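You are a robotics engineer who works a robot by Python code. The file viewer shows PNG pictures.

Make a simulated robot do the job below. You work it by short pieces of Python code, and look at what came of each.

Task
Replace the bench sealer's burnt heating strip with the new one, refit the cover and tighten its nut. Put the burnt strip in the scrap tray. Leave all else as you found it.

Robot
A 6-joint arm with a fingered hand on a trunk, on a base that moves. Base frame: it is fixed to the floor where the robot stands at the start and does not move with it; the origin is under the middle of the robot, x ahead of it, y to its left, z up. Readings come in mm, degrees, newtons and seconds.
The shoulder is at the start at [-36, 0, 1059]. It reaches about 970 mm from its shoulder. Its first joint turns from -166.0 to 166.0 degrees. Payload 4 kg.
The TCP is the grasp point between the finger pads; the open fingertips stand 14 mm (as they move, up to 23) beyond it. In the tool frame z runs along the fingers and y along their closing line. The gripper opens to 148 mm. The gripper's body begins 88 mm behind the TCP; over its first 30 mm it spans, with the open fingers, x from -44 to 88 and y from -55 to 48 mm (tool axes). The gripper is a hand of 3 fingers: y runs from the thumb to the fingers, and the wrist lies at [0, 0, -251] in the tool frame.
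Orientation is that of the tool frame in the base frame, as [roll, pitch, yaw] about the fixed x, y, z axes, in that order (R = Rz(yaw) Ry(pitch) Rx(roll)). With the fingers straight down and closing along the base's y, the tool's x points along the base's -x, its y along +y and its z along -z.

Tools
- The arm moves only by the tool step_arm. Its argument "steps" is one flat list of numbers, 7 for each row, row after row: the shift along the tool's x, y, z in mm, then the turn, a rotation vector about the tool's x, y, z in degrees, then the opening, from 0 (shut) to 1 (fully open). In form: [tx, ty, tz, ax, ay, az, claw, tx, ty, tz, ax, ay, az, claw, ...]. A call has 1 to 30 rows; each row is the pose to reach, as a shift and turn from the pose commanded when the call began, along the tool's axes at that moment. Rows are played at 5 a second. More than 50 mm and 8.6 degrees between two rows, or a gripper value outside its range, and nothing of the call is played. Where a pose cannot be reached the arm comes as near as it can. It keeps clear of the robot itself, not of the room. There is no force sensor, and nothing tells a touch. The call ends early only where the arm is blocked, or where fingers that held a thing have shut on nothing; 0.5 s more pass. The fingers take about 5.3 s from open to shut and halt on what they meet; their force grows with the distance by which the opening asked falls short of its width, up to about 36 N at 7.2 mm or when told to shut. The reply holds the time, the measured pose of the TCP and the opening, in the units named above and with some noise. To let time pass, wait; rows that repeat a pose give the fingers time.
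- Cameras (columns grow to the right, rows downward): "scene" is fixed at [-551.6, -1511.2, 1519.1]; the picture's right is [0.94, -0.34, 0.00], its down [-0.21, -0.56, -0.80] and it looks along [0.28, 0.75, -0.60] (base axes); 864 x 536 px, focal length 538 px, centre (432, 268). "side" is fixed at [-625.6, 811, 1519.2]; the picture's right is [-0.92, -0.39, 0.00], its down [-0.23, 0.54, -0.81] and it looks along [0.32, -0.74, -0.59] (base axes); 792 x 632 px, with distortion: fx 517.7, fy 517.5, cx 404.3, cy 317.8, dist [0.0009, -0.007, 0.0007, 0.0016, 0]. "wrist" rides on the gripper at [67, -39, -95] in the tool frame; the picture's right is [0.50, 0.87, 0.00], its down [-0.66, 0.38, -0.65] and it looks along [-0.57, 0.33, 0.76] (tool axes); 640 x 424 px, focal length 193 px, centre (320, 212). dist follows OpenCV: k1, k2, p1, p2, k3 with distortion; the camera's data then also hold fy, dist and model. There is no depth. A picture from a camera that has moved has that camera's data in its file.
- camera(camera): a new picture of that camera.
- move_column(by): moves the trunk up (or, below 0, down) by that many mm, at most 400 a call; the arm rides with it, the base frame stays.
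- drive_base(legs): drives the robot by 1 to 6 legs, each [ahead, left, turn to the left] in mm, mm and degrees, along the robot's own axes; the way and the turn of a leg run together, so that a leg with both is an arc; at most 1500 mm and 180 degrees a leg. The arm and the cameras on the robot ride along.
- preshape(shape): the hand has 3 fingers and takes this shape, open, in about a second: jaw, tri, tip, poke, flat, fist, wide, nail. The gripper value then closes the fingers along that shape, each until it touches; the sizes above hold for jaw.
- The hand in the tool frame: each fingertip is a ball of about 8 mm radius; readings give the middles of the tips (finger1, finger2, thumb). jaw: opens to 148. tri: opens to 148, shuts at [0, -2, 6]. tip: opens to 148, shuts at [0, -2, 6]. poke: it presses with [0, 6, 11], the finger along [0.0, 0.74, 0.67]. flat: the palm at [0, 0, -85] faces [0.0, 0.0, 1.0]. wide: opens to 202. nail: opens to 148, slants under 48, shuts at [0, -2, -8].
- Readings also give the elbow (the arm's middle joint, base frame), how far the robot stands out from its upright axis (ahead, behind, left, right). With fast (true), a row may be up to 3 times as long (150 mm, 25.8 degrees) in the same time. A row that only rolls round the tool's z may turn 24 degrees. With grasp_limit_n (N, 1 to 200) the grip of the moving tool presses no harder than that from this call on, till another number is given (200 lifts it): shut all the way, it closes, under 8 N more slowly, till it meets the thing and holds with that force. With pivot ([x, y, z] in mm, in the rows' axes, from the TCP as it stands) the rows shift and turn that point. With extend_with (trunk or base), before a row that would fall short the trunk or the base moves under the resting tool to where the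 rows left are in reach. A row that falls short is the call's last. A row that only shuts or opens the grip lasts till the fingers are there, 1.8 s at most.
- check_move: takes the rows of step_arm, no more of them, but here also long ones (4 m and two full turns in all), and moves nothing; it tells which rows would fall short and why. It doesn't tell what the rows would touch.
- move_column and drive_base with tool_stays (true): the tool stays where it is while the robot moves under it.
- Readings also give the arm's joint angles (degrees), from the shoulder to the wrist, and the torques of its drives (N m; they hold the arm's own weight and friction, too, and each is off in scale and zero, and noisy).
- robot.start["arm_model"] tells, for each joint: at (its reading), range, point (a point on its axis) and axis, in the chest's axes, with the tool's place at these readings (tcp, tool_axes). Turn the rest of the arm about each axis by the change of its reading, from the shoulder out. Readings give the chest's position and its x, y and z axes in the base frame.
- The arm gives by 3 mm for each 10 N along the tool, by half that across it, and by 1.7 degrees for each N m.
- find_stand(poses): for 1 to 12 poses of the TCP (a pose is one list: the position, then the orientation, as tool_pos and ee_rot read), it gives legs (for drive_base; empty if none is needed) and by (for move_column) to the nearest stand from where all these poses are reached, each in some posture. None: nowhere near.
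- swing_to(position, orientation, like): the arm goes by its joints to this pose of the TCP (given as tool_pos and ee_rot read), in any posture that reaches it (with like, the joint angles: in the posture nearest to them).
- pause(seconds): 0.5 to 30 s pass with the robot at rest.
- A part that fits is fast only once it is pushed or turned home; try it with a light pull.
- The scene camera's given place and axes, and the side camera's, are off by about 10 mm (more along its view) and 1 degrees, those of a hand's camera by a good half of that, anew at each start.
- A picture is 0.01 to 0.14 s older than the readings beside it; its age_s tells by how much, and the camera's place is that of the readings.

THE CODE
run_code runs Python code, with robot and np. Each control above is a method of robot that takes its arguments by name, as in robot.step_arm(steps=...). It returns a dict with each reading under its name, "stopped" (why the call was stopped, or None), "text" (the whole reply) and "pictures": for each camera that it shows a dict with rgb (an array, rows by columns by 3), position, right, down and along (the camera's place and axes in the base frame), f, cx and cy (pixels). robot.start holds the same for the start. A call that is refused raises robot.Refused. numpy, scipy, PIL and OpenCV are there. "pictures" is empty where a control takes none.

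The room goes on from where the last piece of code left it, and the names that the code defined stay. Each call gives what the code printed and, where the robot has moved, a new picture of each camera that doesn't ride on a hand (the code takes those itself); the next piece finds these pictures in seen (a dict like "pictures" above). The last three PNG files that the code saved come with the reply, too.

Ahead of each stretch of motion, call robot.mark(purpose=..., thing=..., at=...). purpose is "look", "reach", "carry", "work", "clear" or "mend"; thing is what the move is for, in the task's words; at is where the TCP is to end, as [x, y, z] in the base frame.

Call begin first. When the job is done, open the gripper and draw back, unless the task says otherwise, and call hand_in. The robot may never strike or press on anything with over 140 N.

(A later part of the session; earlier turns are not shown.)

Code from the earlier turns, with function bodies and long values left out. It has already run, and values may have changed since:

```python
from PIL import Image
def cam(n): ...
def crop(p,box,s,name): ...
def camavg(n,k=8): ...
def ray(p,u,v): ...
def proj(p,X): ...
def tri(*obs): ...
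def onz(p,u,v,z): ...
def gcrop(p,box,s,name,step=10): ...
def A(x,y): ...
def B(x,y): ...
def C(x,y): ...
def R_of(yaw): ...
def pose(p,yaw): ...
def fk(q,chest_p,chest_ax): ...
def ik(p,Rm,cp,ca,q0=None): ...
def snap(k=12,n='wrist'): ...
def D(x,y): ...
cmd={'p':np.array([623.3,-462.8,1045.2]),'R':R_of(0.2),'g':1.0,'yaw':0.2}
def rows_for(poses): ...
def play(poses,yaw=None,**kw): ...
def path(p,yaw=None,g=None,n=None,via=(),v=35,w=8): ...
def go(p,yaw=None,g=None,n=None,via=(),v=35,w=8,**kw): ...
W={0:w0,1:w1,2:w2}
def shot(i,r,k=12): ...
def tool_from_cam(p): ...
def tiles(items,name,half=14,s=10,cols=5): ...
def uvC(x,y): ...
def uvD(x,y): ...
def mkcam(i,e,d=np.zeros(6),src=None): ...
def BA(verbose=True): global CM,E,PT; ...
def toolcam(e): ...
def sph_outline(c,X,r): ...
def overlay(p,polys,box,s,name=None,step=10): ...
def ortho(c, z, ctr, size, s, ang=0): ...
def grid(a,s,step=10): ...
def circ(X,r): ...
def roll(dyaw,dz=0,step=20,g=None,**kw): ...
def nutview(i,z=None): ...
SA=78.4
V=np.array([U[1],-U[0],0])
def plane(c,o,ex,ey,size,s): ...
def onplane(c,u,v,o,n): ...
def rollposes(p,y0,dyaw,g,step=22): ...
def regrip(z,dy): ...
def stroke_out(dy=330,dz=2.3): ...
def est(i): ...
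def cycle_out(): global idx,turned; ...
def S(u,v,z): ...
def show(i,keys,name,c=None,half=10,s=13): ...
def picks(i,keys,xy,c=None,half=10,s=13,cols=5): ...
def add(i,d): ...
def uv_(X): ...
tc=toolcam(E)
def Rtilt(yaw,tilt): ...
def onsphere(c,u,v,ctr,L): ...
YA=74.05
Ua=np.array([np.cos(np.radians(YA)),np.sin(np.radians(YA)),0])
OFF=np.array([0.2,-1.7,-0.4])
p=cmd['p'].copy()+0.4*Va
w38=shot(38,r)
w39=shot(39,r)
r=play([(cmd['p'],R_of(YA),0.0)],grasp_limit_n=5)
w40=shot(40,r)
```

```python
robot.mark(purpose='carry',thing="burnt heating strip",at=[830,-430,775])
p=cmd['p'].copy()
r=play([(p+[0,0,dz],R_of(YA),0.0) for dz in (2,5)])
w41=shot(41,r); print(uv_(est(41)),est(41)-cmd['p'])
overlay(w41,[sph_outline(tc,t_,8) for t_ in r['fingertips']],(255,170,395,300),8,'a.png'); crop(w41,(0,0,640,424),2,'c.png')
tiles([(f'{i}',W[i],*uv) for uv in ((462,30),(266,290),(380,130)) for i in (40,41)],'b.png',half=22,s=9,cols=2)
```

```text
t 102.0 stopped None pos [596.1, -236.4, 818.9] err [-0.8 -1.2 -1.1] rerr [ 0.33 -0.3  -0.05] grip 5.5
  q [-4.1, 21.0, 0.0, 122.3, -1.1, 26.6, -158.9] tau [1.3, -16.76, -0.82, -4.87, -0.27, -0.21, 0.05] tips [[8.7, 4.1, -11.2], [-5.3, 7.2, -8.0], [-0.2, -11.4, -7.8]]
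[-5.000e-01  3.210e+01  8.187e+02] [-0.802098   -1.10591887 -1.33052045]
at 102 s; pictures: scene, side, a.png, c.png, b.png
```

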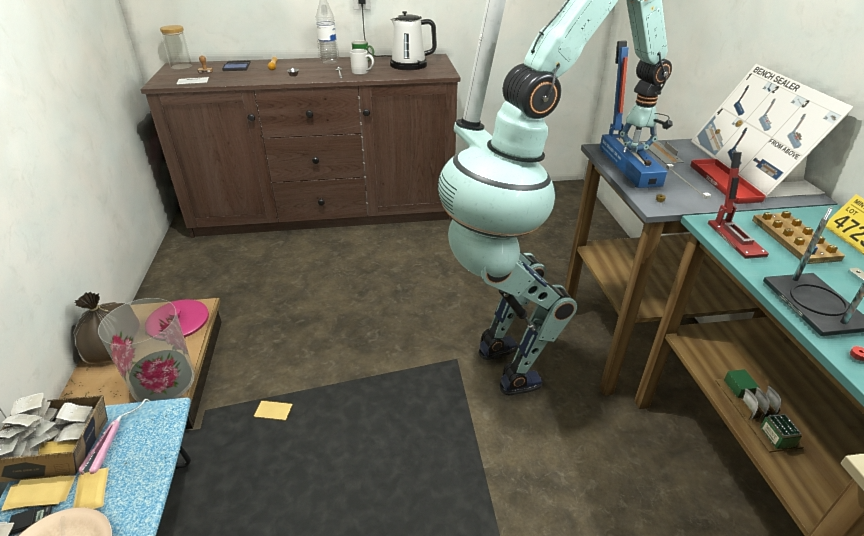

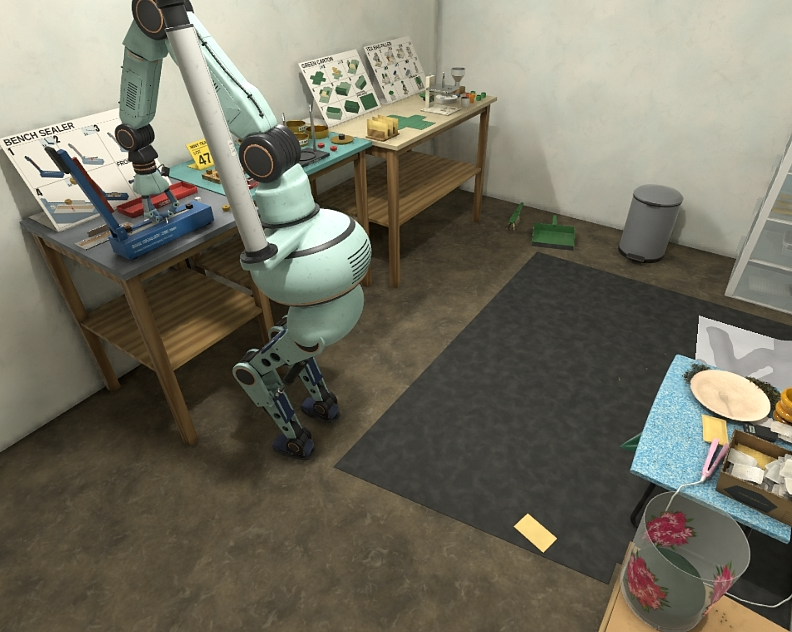

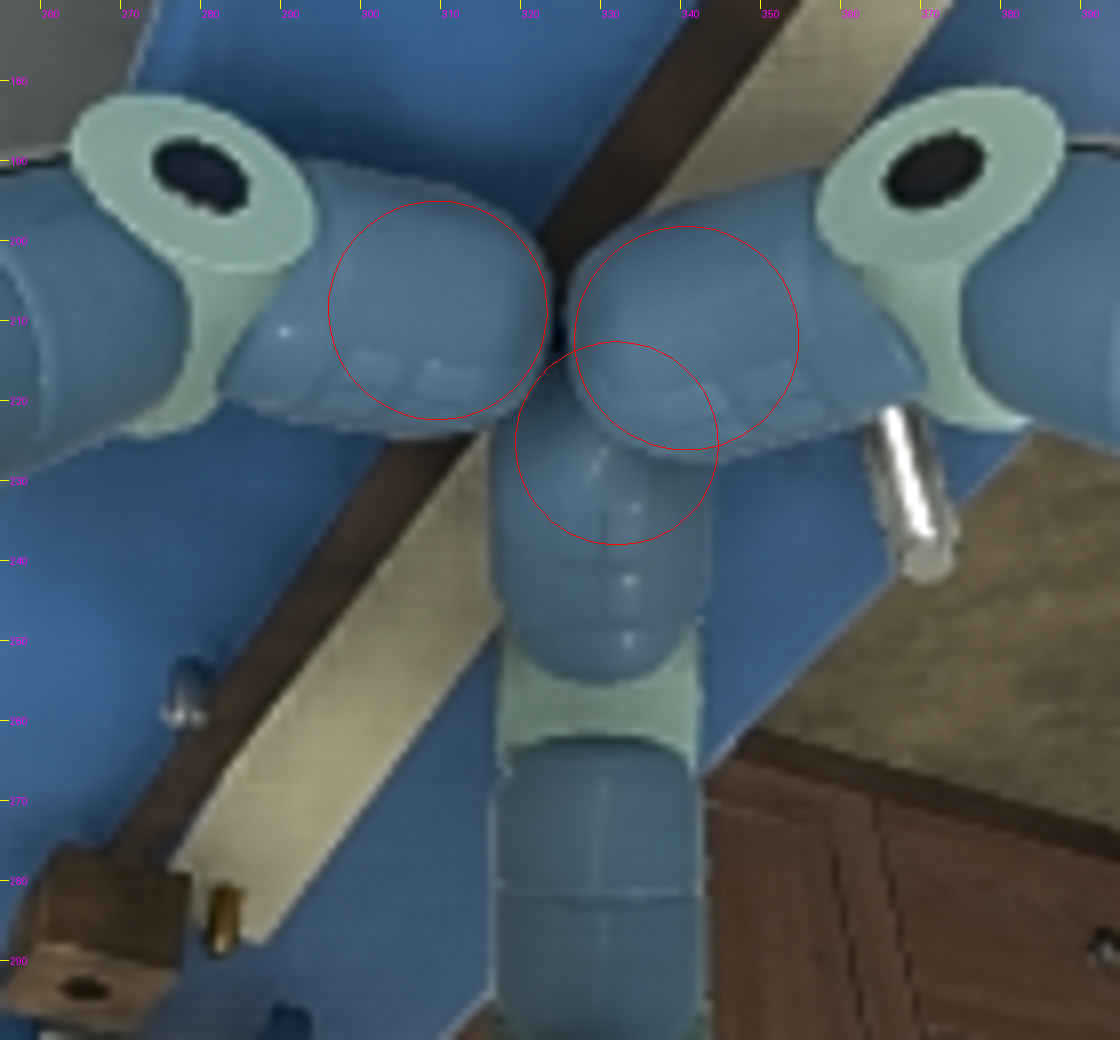

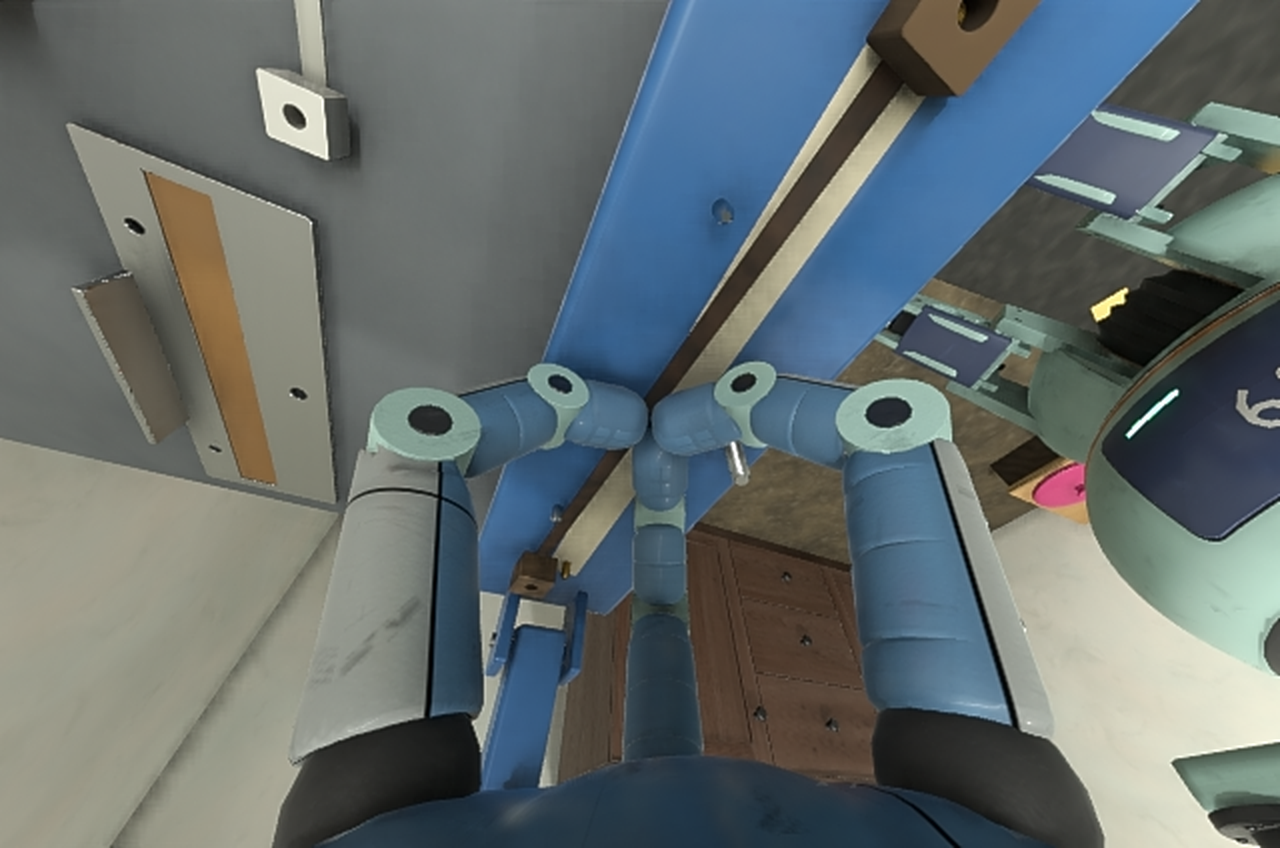

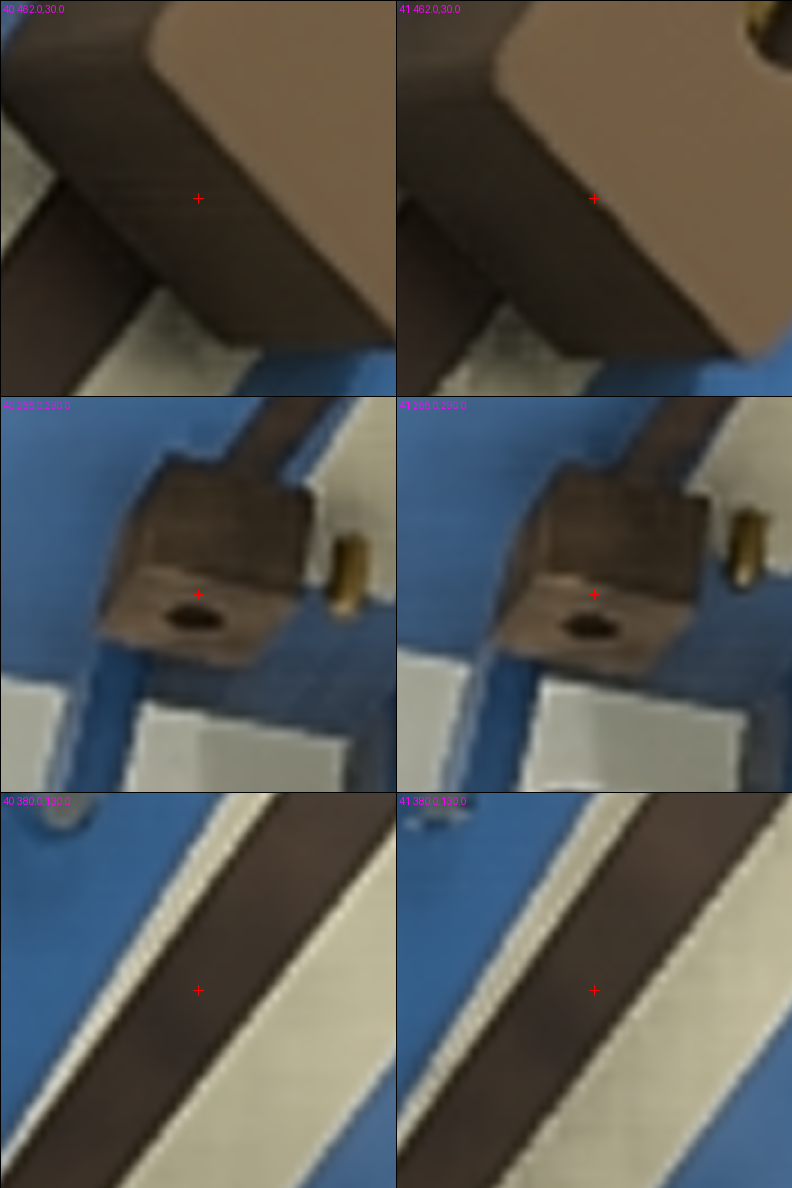

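```python
p=cmd['p'].copy()
r=play([(p+du*Ua+[0,0,dz],R_of(YA),0.0) for du,dz in ((0.9,0.5),(1.2,2),(1.2,4))])
w42=shot(42,r); print(uv_(est(42)),est(42)-cmd['p'])
crop(w42,(0,0,640,424),2,'c.png')
tiles([(f'{i}',W[i],*uv) for uv in ((472,25),(266,290),(325,212)) for i in (40,41,42)],'b.png',half=25,s=8,cols=3)
```

```text
t 102.9 stopped None pos [597.2, -235.4, 823.8] err [-0.1 -1.4 -0.2] rerr [ 0.23 -0.27 -0.05] grip 5.5
  q [-4.3, 20.2, 0.0, 122.2, -1.2, 27.4, -158.6] tau [0.35, -16.11, -0.94, -3.92, 0.14, -0.1, 0.03] tips [[8.7, 4.1, -11.2], [-5.3, 7.2, -8.0], [-0.2, -11.4, -7.8]]
[  1.1  32.8 824. ] [-0.16406879 -0.83359683 -0.04615337]
at 103 s; pictures: scene, side, c.png, b.png
```

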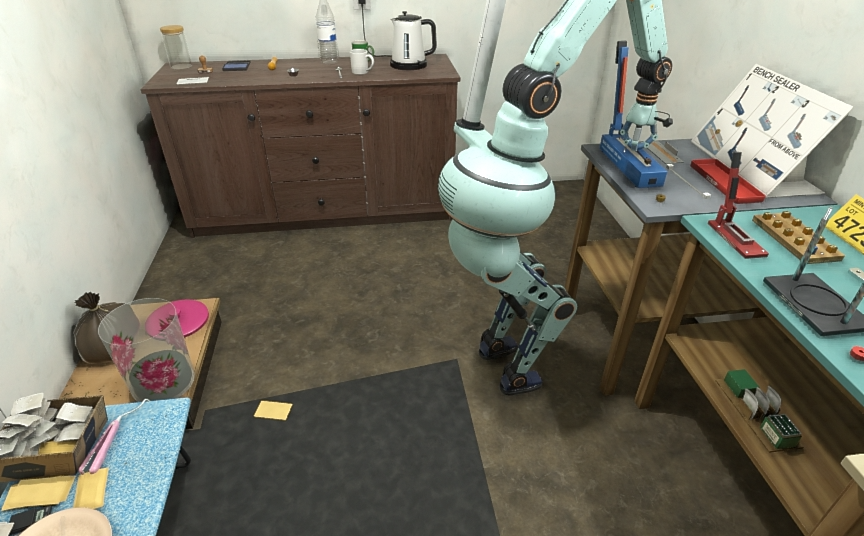

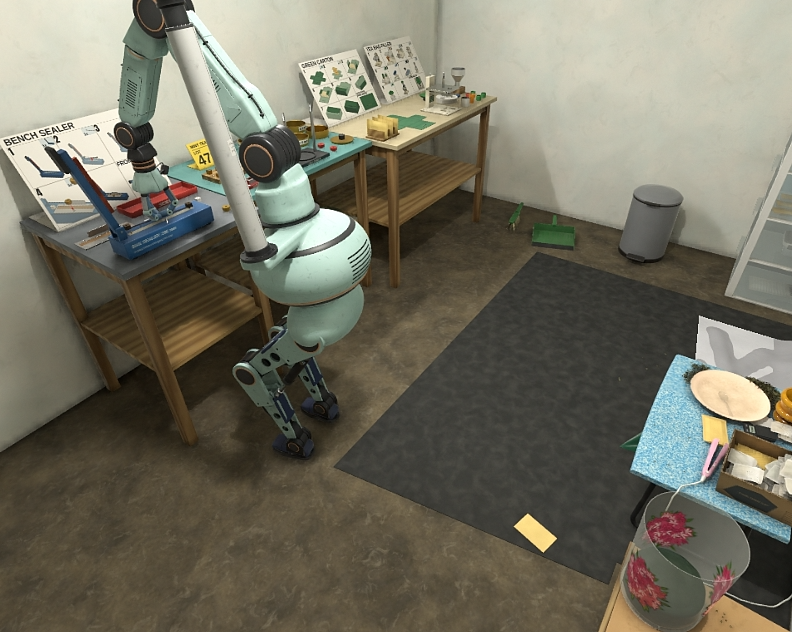

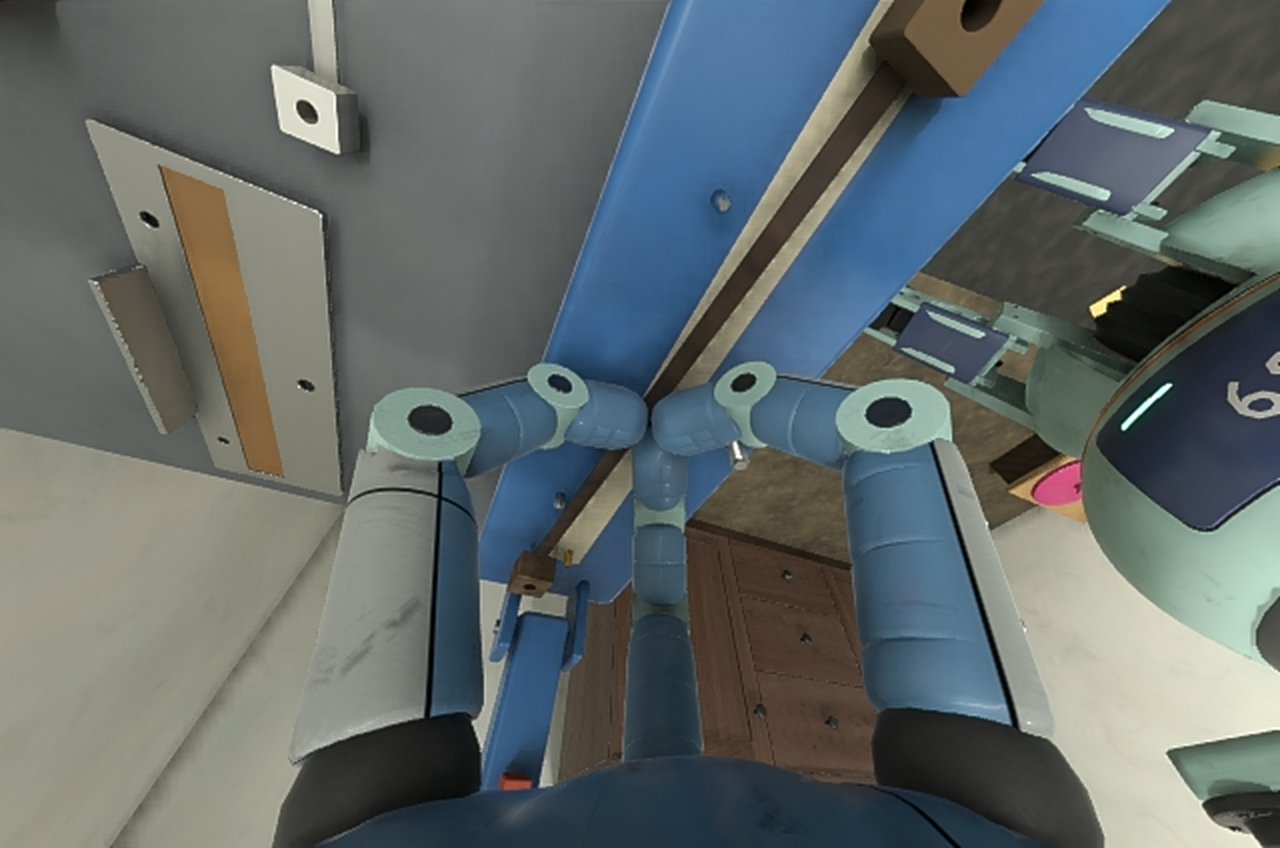

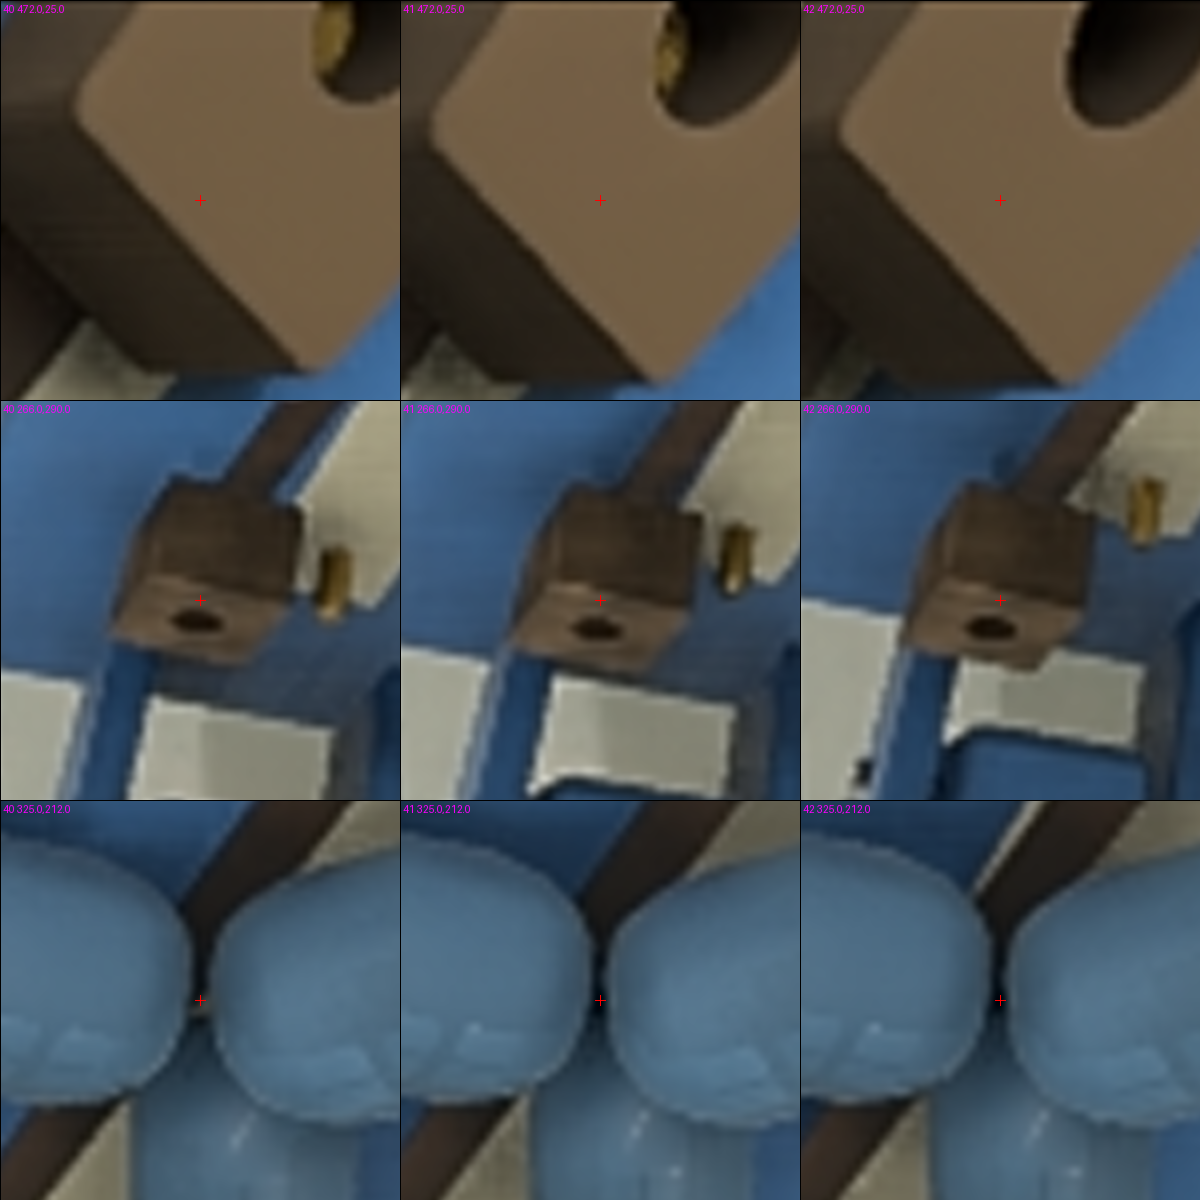

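```python
c1=CM[1];c2=CM[2];c25=mkcam(25,E)
for k,o in dict(FR=[(c1,256.5,137.5),(c2,349.5,233),],BR=[(c1,234,172),(c2,381.5,249.5)],BL=[(c1,323.5,229.5),(c2,501,157.5)],FL=[(c1,349,209.5),(c2,463,124)]).items(): print(k,tri(*o))
TRC=np.array([832,-428,0.])
Image.fromarray(np.vstack([grid(ortho(c,782,TRC,(320,120),4,SA+180),4,10) for c in (c1,c2)])).save('a.png')
Image.fromarray(np.vstack([grid(ortho(c,762,TRC,(320,120),4,SA+180),4,10) for c in (c1,c2)])).save('b.png')
for nm,uv in dict(d=(255+200/8,170+177/8),m=(214,209.5),d24=(261.5,184),m24=(192,208)).items(): print(nm,onplane(tc,*uv,(10.5,0,0),np.array([1.,0,0])))
print(onplane(tc,255+70/8,170+150/8,(10.5,0,0),np.array([1.,0,0])))
```

```text
FR (array([ 731.4, -541.1,  770.5]), [1.0, 1.0])
BR (array([ 818.2, -558.8,  780.1]), [0.0, 0.0])
BL (array([ 876.2, -308.4,  778.4]), [0.5, 0.5])
FL (array([ 784.2, -289.6,  778. ]), [1.4, 1.4])
d [ 10.5 -32.6 -19. ]
m [ 10.5 -53.1 -43.6]
d24 [ 10.5 -41.8 -18.8]
m24 [ 10.5 -58.9 -46.2]
[ 10.5 -40.1 -21.5]
at 103 s; pictures: a.png, b.png
```

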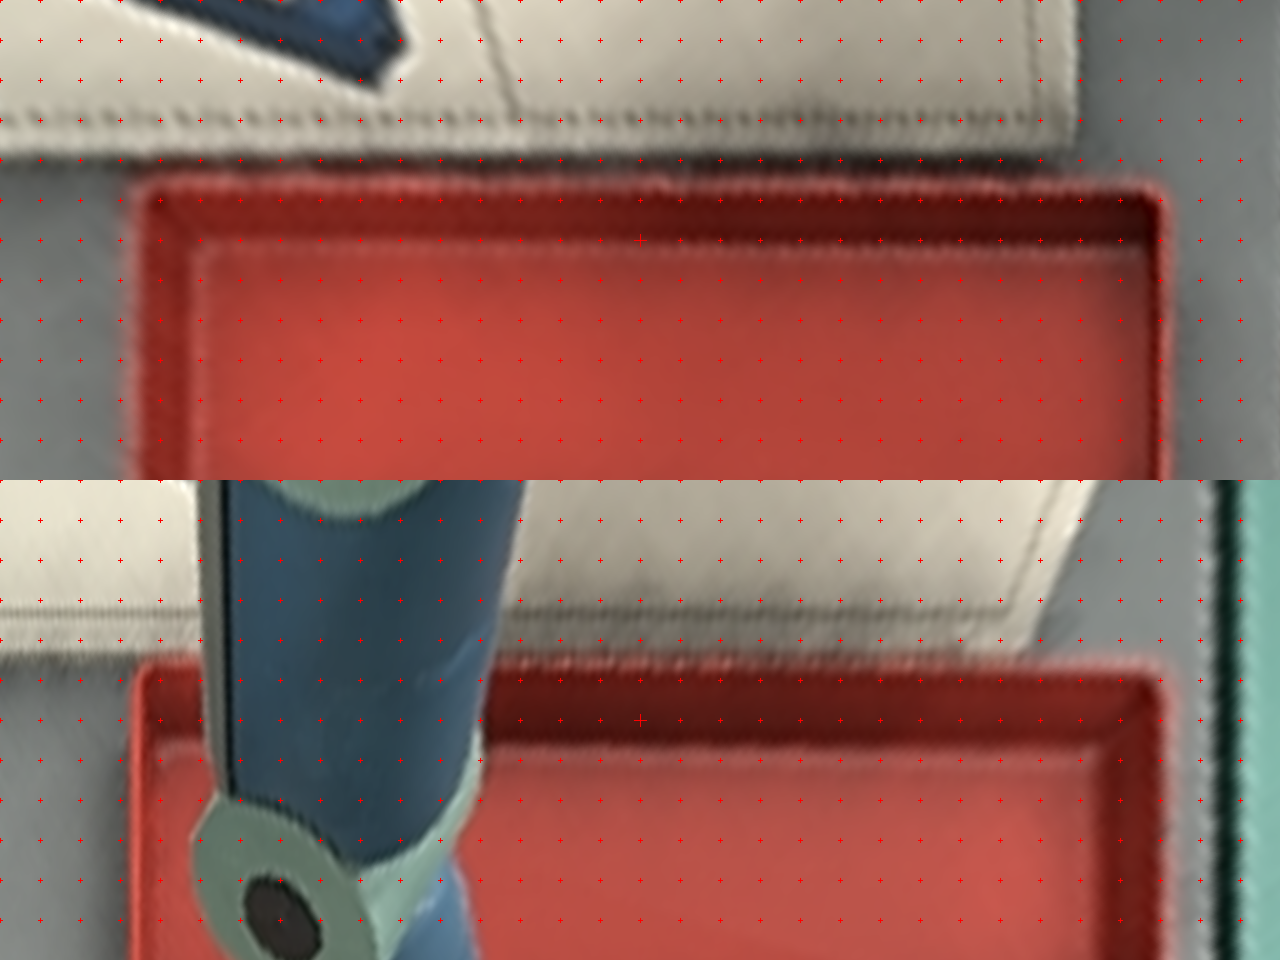

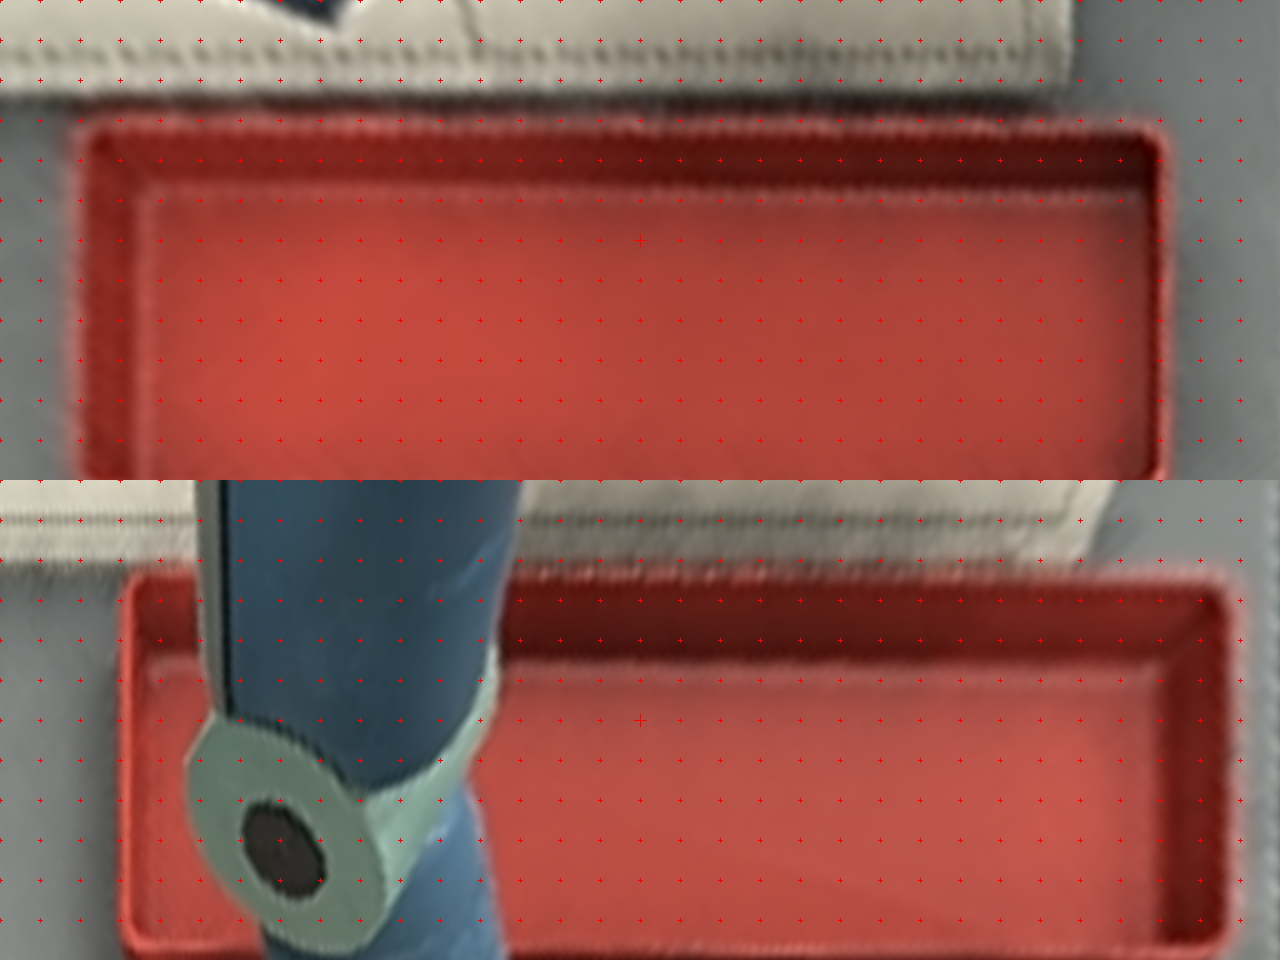

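```python
TRP=np.array([803.1,-424.6,0])+7*V
p=cmd['p'].copy()
pre=[(p+[0,0,dz],R_of(YA),0.0) for dz in (4,11,20)]
sv=dict(cmd); cmd['p']=pre[-1][0]
ps=pre+path(TRP+[0,0,803]-OFF,-102.4,via=[p+[20,-20,45],TRP+[-20,10,860]],n=24)
cmd.update(sv)
print(robot.check_move(steps=rows_for(ps))['text'])
r=play(ps,yaw=-102.4)
w43=shot(43,r); print(est(43),TRP)
crop(w43,(0,0,640,424),2,'c.png')
Image.fromarray(grid(ortho(mkcam(43,E),780,est(43),(320,130),4,77.6+180),4,10)).save('a.png')
```

```text
every row is in reach
fingertips at the last pose, as now bent (base frame): [[815.0, -419.0, 814.0], [815.0, -433.0, 811.0], [799.0, -423.0, 811.0]]
t 108.8 stopped None pos [811.7, -425.7, 804.7] err [ 1.9 -1.4  1.3] rerr [ 0.15 -0.24 -0.1 ] grip 5.4
  q [14.6, 49.4, 0.0, 65.3, 3.3, 55.4, -3.4] tau [1.6, -25.44, -0.95, -5.91, 0.19, -0.12, -0.05] tips [[8.7, 4.1, -11.2], [-6.0, 6.1, -7.6], [-0.2, -11.4, -7.8]]
[ 811.2667371  -425.37706535  803.96601969] [ 809.95702675 -426.00754545    0.        ]
at 109 s; pictures: scene, side, c.png, a.png
```

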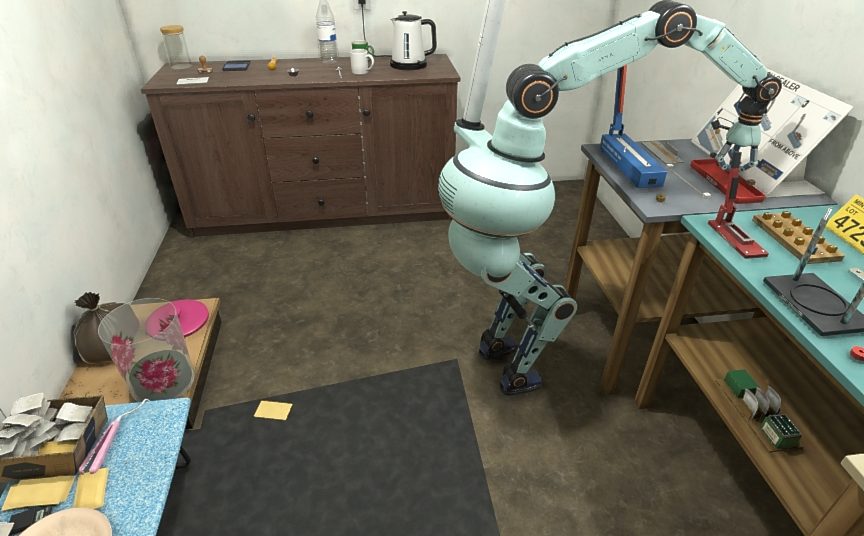

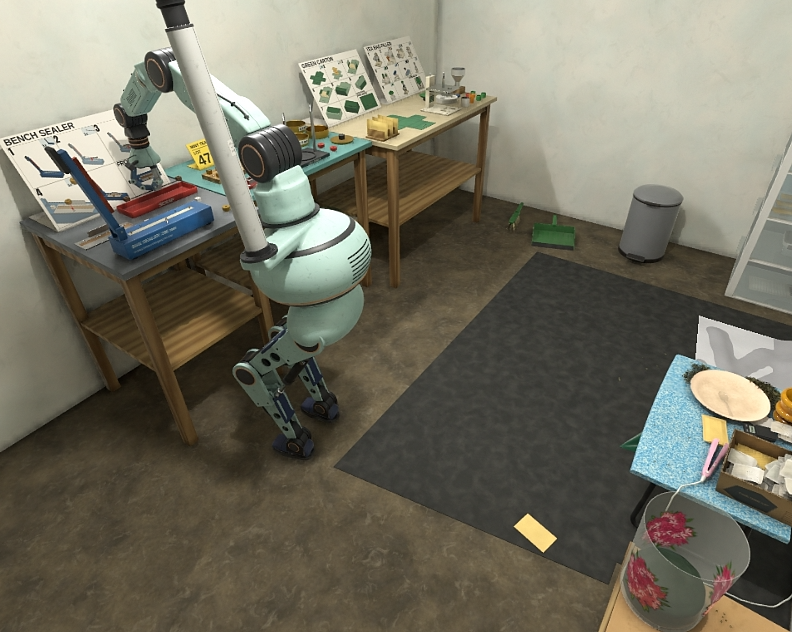

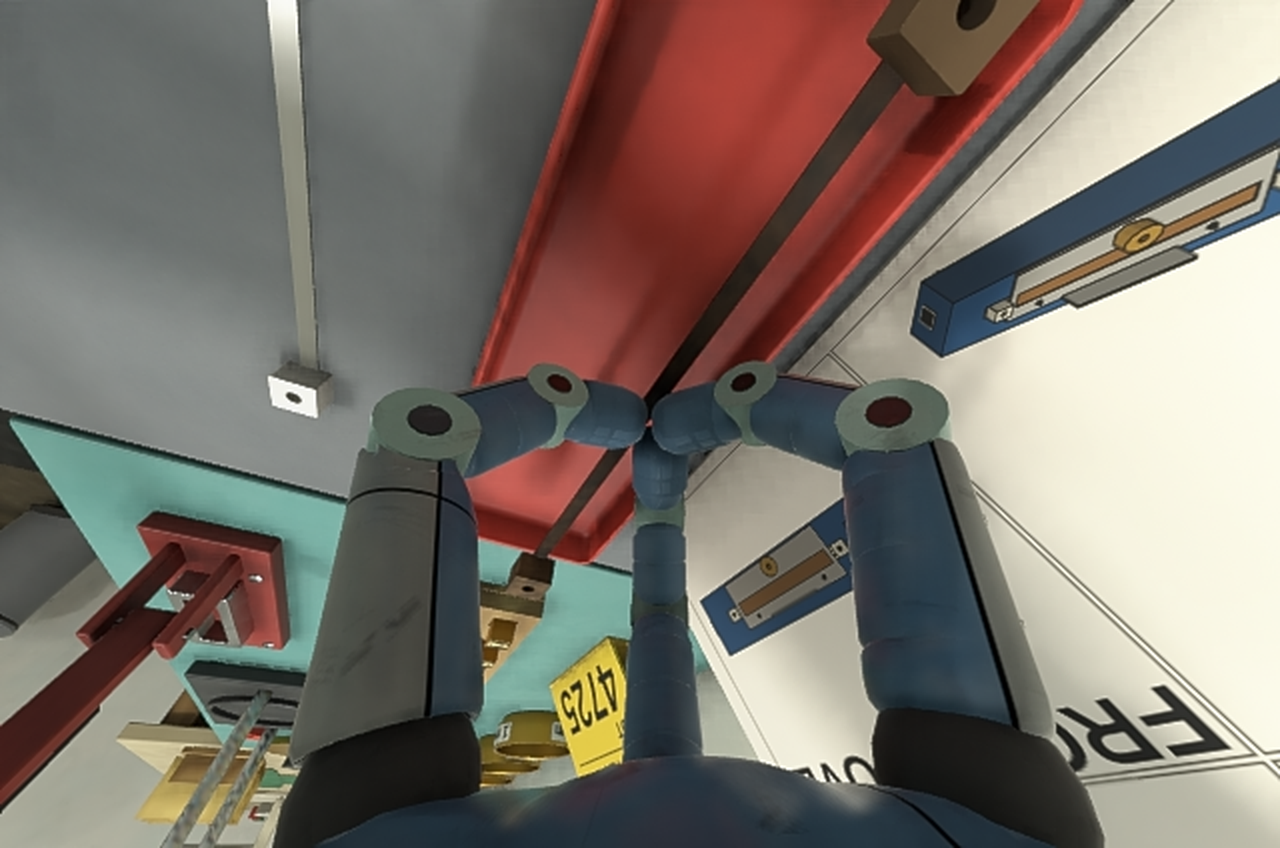

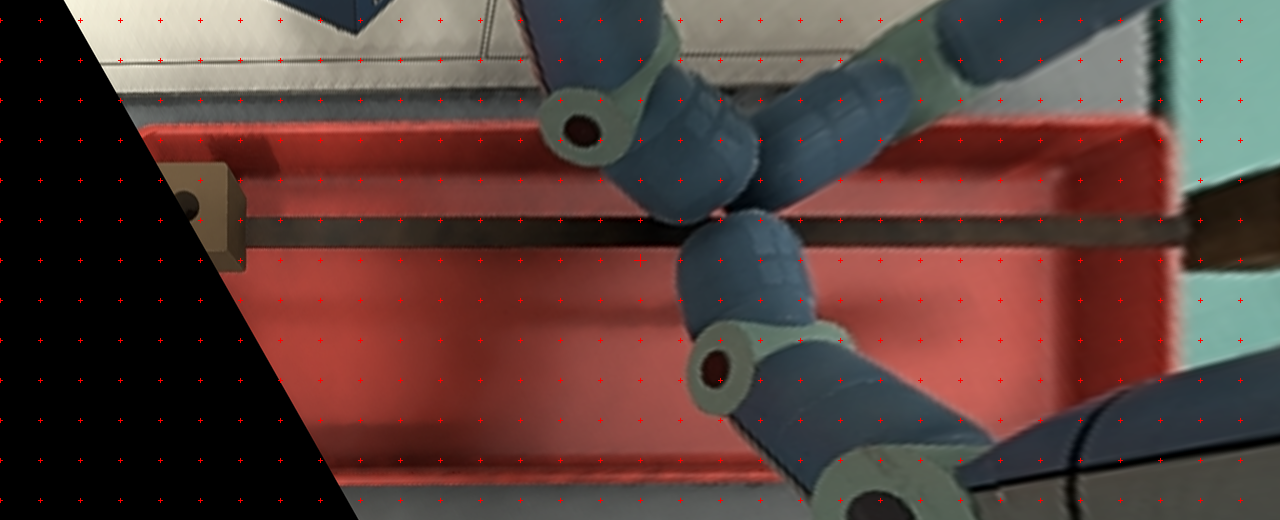

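```python
p=cmd['p']-2.8*V
ps=[(np.array([p[0],p[1],z]),R_of(-102),0.0) for z in (794,784,775,769,766,765)]
r=play(ps,yaw=-102)
w44=shot(44,r); print(est(44)); crop(w44,(0,0,640,424),2,'a.png')
robot.mark(purpose='clear',thing="burnt heating strip",at=[808,-425,800])
r=play([(cmd['p'],cmd['R'],0.125)]+[(cmd['p']+[0,0,dz],cmd['R'],g) for dz,g in ((2,.125),(6,.14),(12,.17),(22,.17))])
w45=shot(45,r); print(est(45)); crop(w45,(0,0,640,424),2,'c.png')
```

```text
t 110.2 stopped None pos [807.0, -426.1, 765.0] err [-0.  -2.4  0. ] rerr [ 0.13 -0.34 -0.  ] grip 5.4
  q [14.5, 52.4, 0.0, 66.4, 3.5, 51.3, -4.2] tau [1.92, -25.5, -0.61, -5.7, 0.13, -0.14, -0.03] tips [[8.7, 4.1, -11.2], [-6.0, 6.1, -7.6], [-0.2, -11.4, -7.8]]
[ 806.88219722 -424.97670522  765.00393964]
t 112.2 stopped None pos [807.9, -424.4, 786.1] err [ 0.9 -0.7 -0.9] rerr [ 0.11 -0.43 -0.  ] grip 23.9
  q [14.6, 50.4, 0.0, 66.4, 3.4, 53.2, -4.2] tau [1.77, -24.61, -1.07, -6.27, 0.11, -0.02, 0.01] tips [[18.6, 10.6, -8.1], [-16.8, 10.2, -7.8], [0.0, -20.1, -7.9]]
[ 807.98836834 -424.96303181  786.26221247]
at 112 s; pictures: scene, side, a.png, c.png
```

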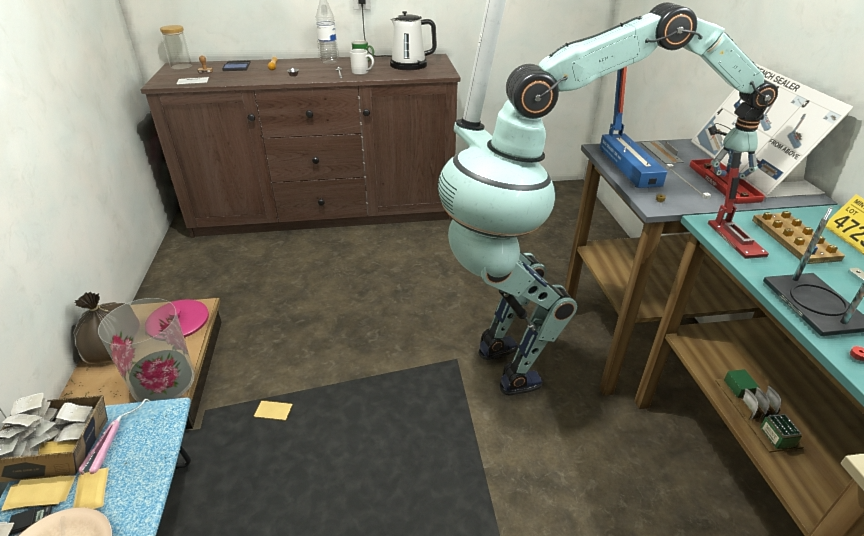

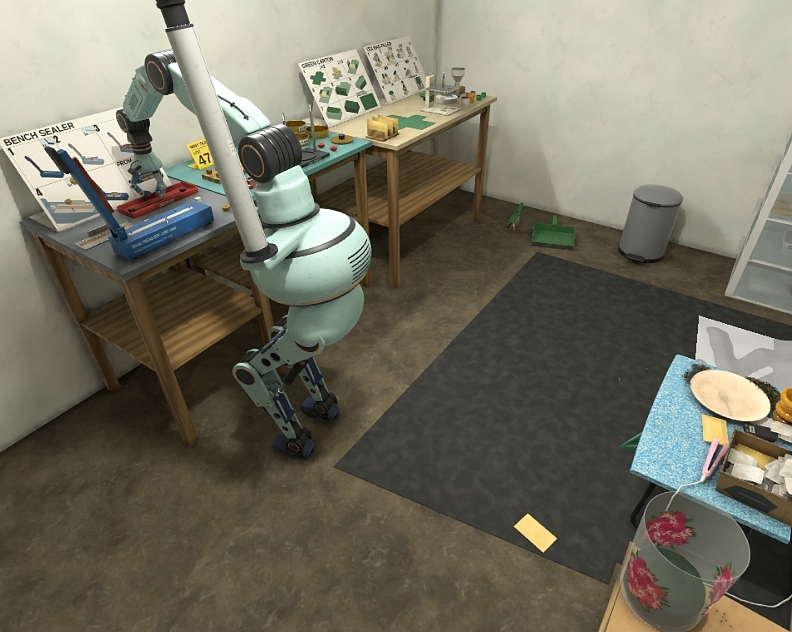

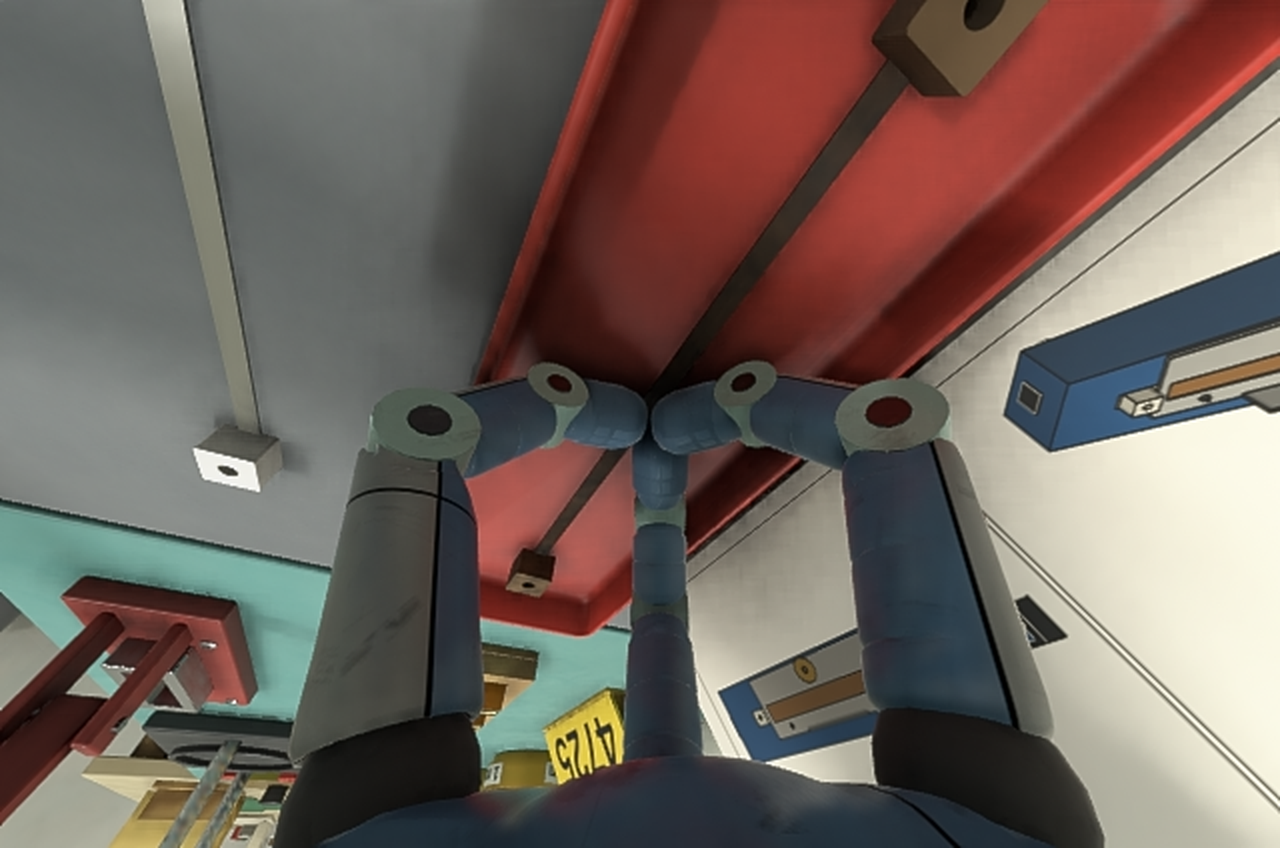

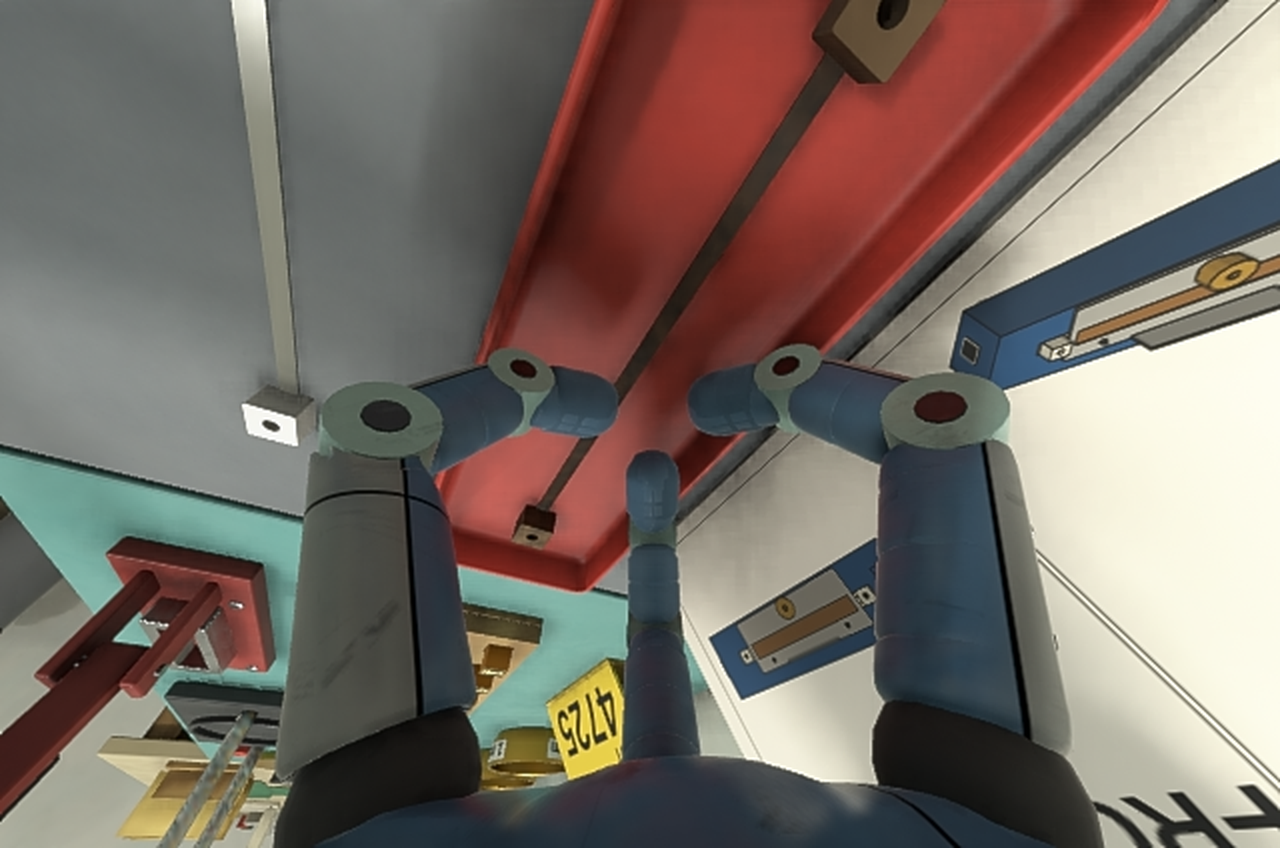

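```python
d=PT['newL']-PT['newR']; NA=np.degrees(np.arctan2(d[1],d[0])); Un=d/np.linalg.norm(d); Un[2]=0; Vn=np.array([Un[1],-Un[0],0])
NM=(PT['newL']+PT['newR'])/2; NG=NM-2.3*Vn; NG[2]=0
robot.mark(purpose='reach',thing="new heating strip",at=[695,-381,760])
r=go(NG+[0,0,770]-[0.2,-1.0,-0.3],NA-120,0.16,via=[cmd['p']+[-15,5,32],NG+[0,0,810]],v=22)
w46=shot(46,r); print(est(46),NG,NA); crop(w46,(0,0,640,424),2,'c.png')
K46=['newL','newR']; show(46,K46,'a.png',half=20,s=12)
```

```text
t 114.3 stopped None pos [693.8, -381.9, 769.2] err [-0.6 -1.8 -1.1] rerr [-0.05 -0.22 -0.17] grip 23.9
  q [12.9, 37.3, 0.0, 99.1, 4.4, 33.6, -67.1] tau [1.51, -21.05, -0.83, -4.6, 0.05, -0.13, 0.01] tips [[18.6, 10.6, -8.1], [-16.8, 10.2, -7.8], [0.0, -20.1, -7.9]]
[ 694.37165898 -382.39564989  769.11792204] [ 694.60506536 -381.11204912    0.        ] 80.8717773577484
46 {'newL': (487.0, 210.4), 'newR': (170.5, 215.3)}
at 114 s; pictures: scene, side, c.png
```

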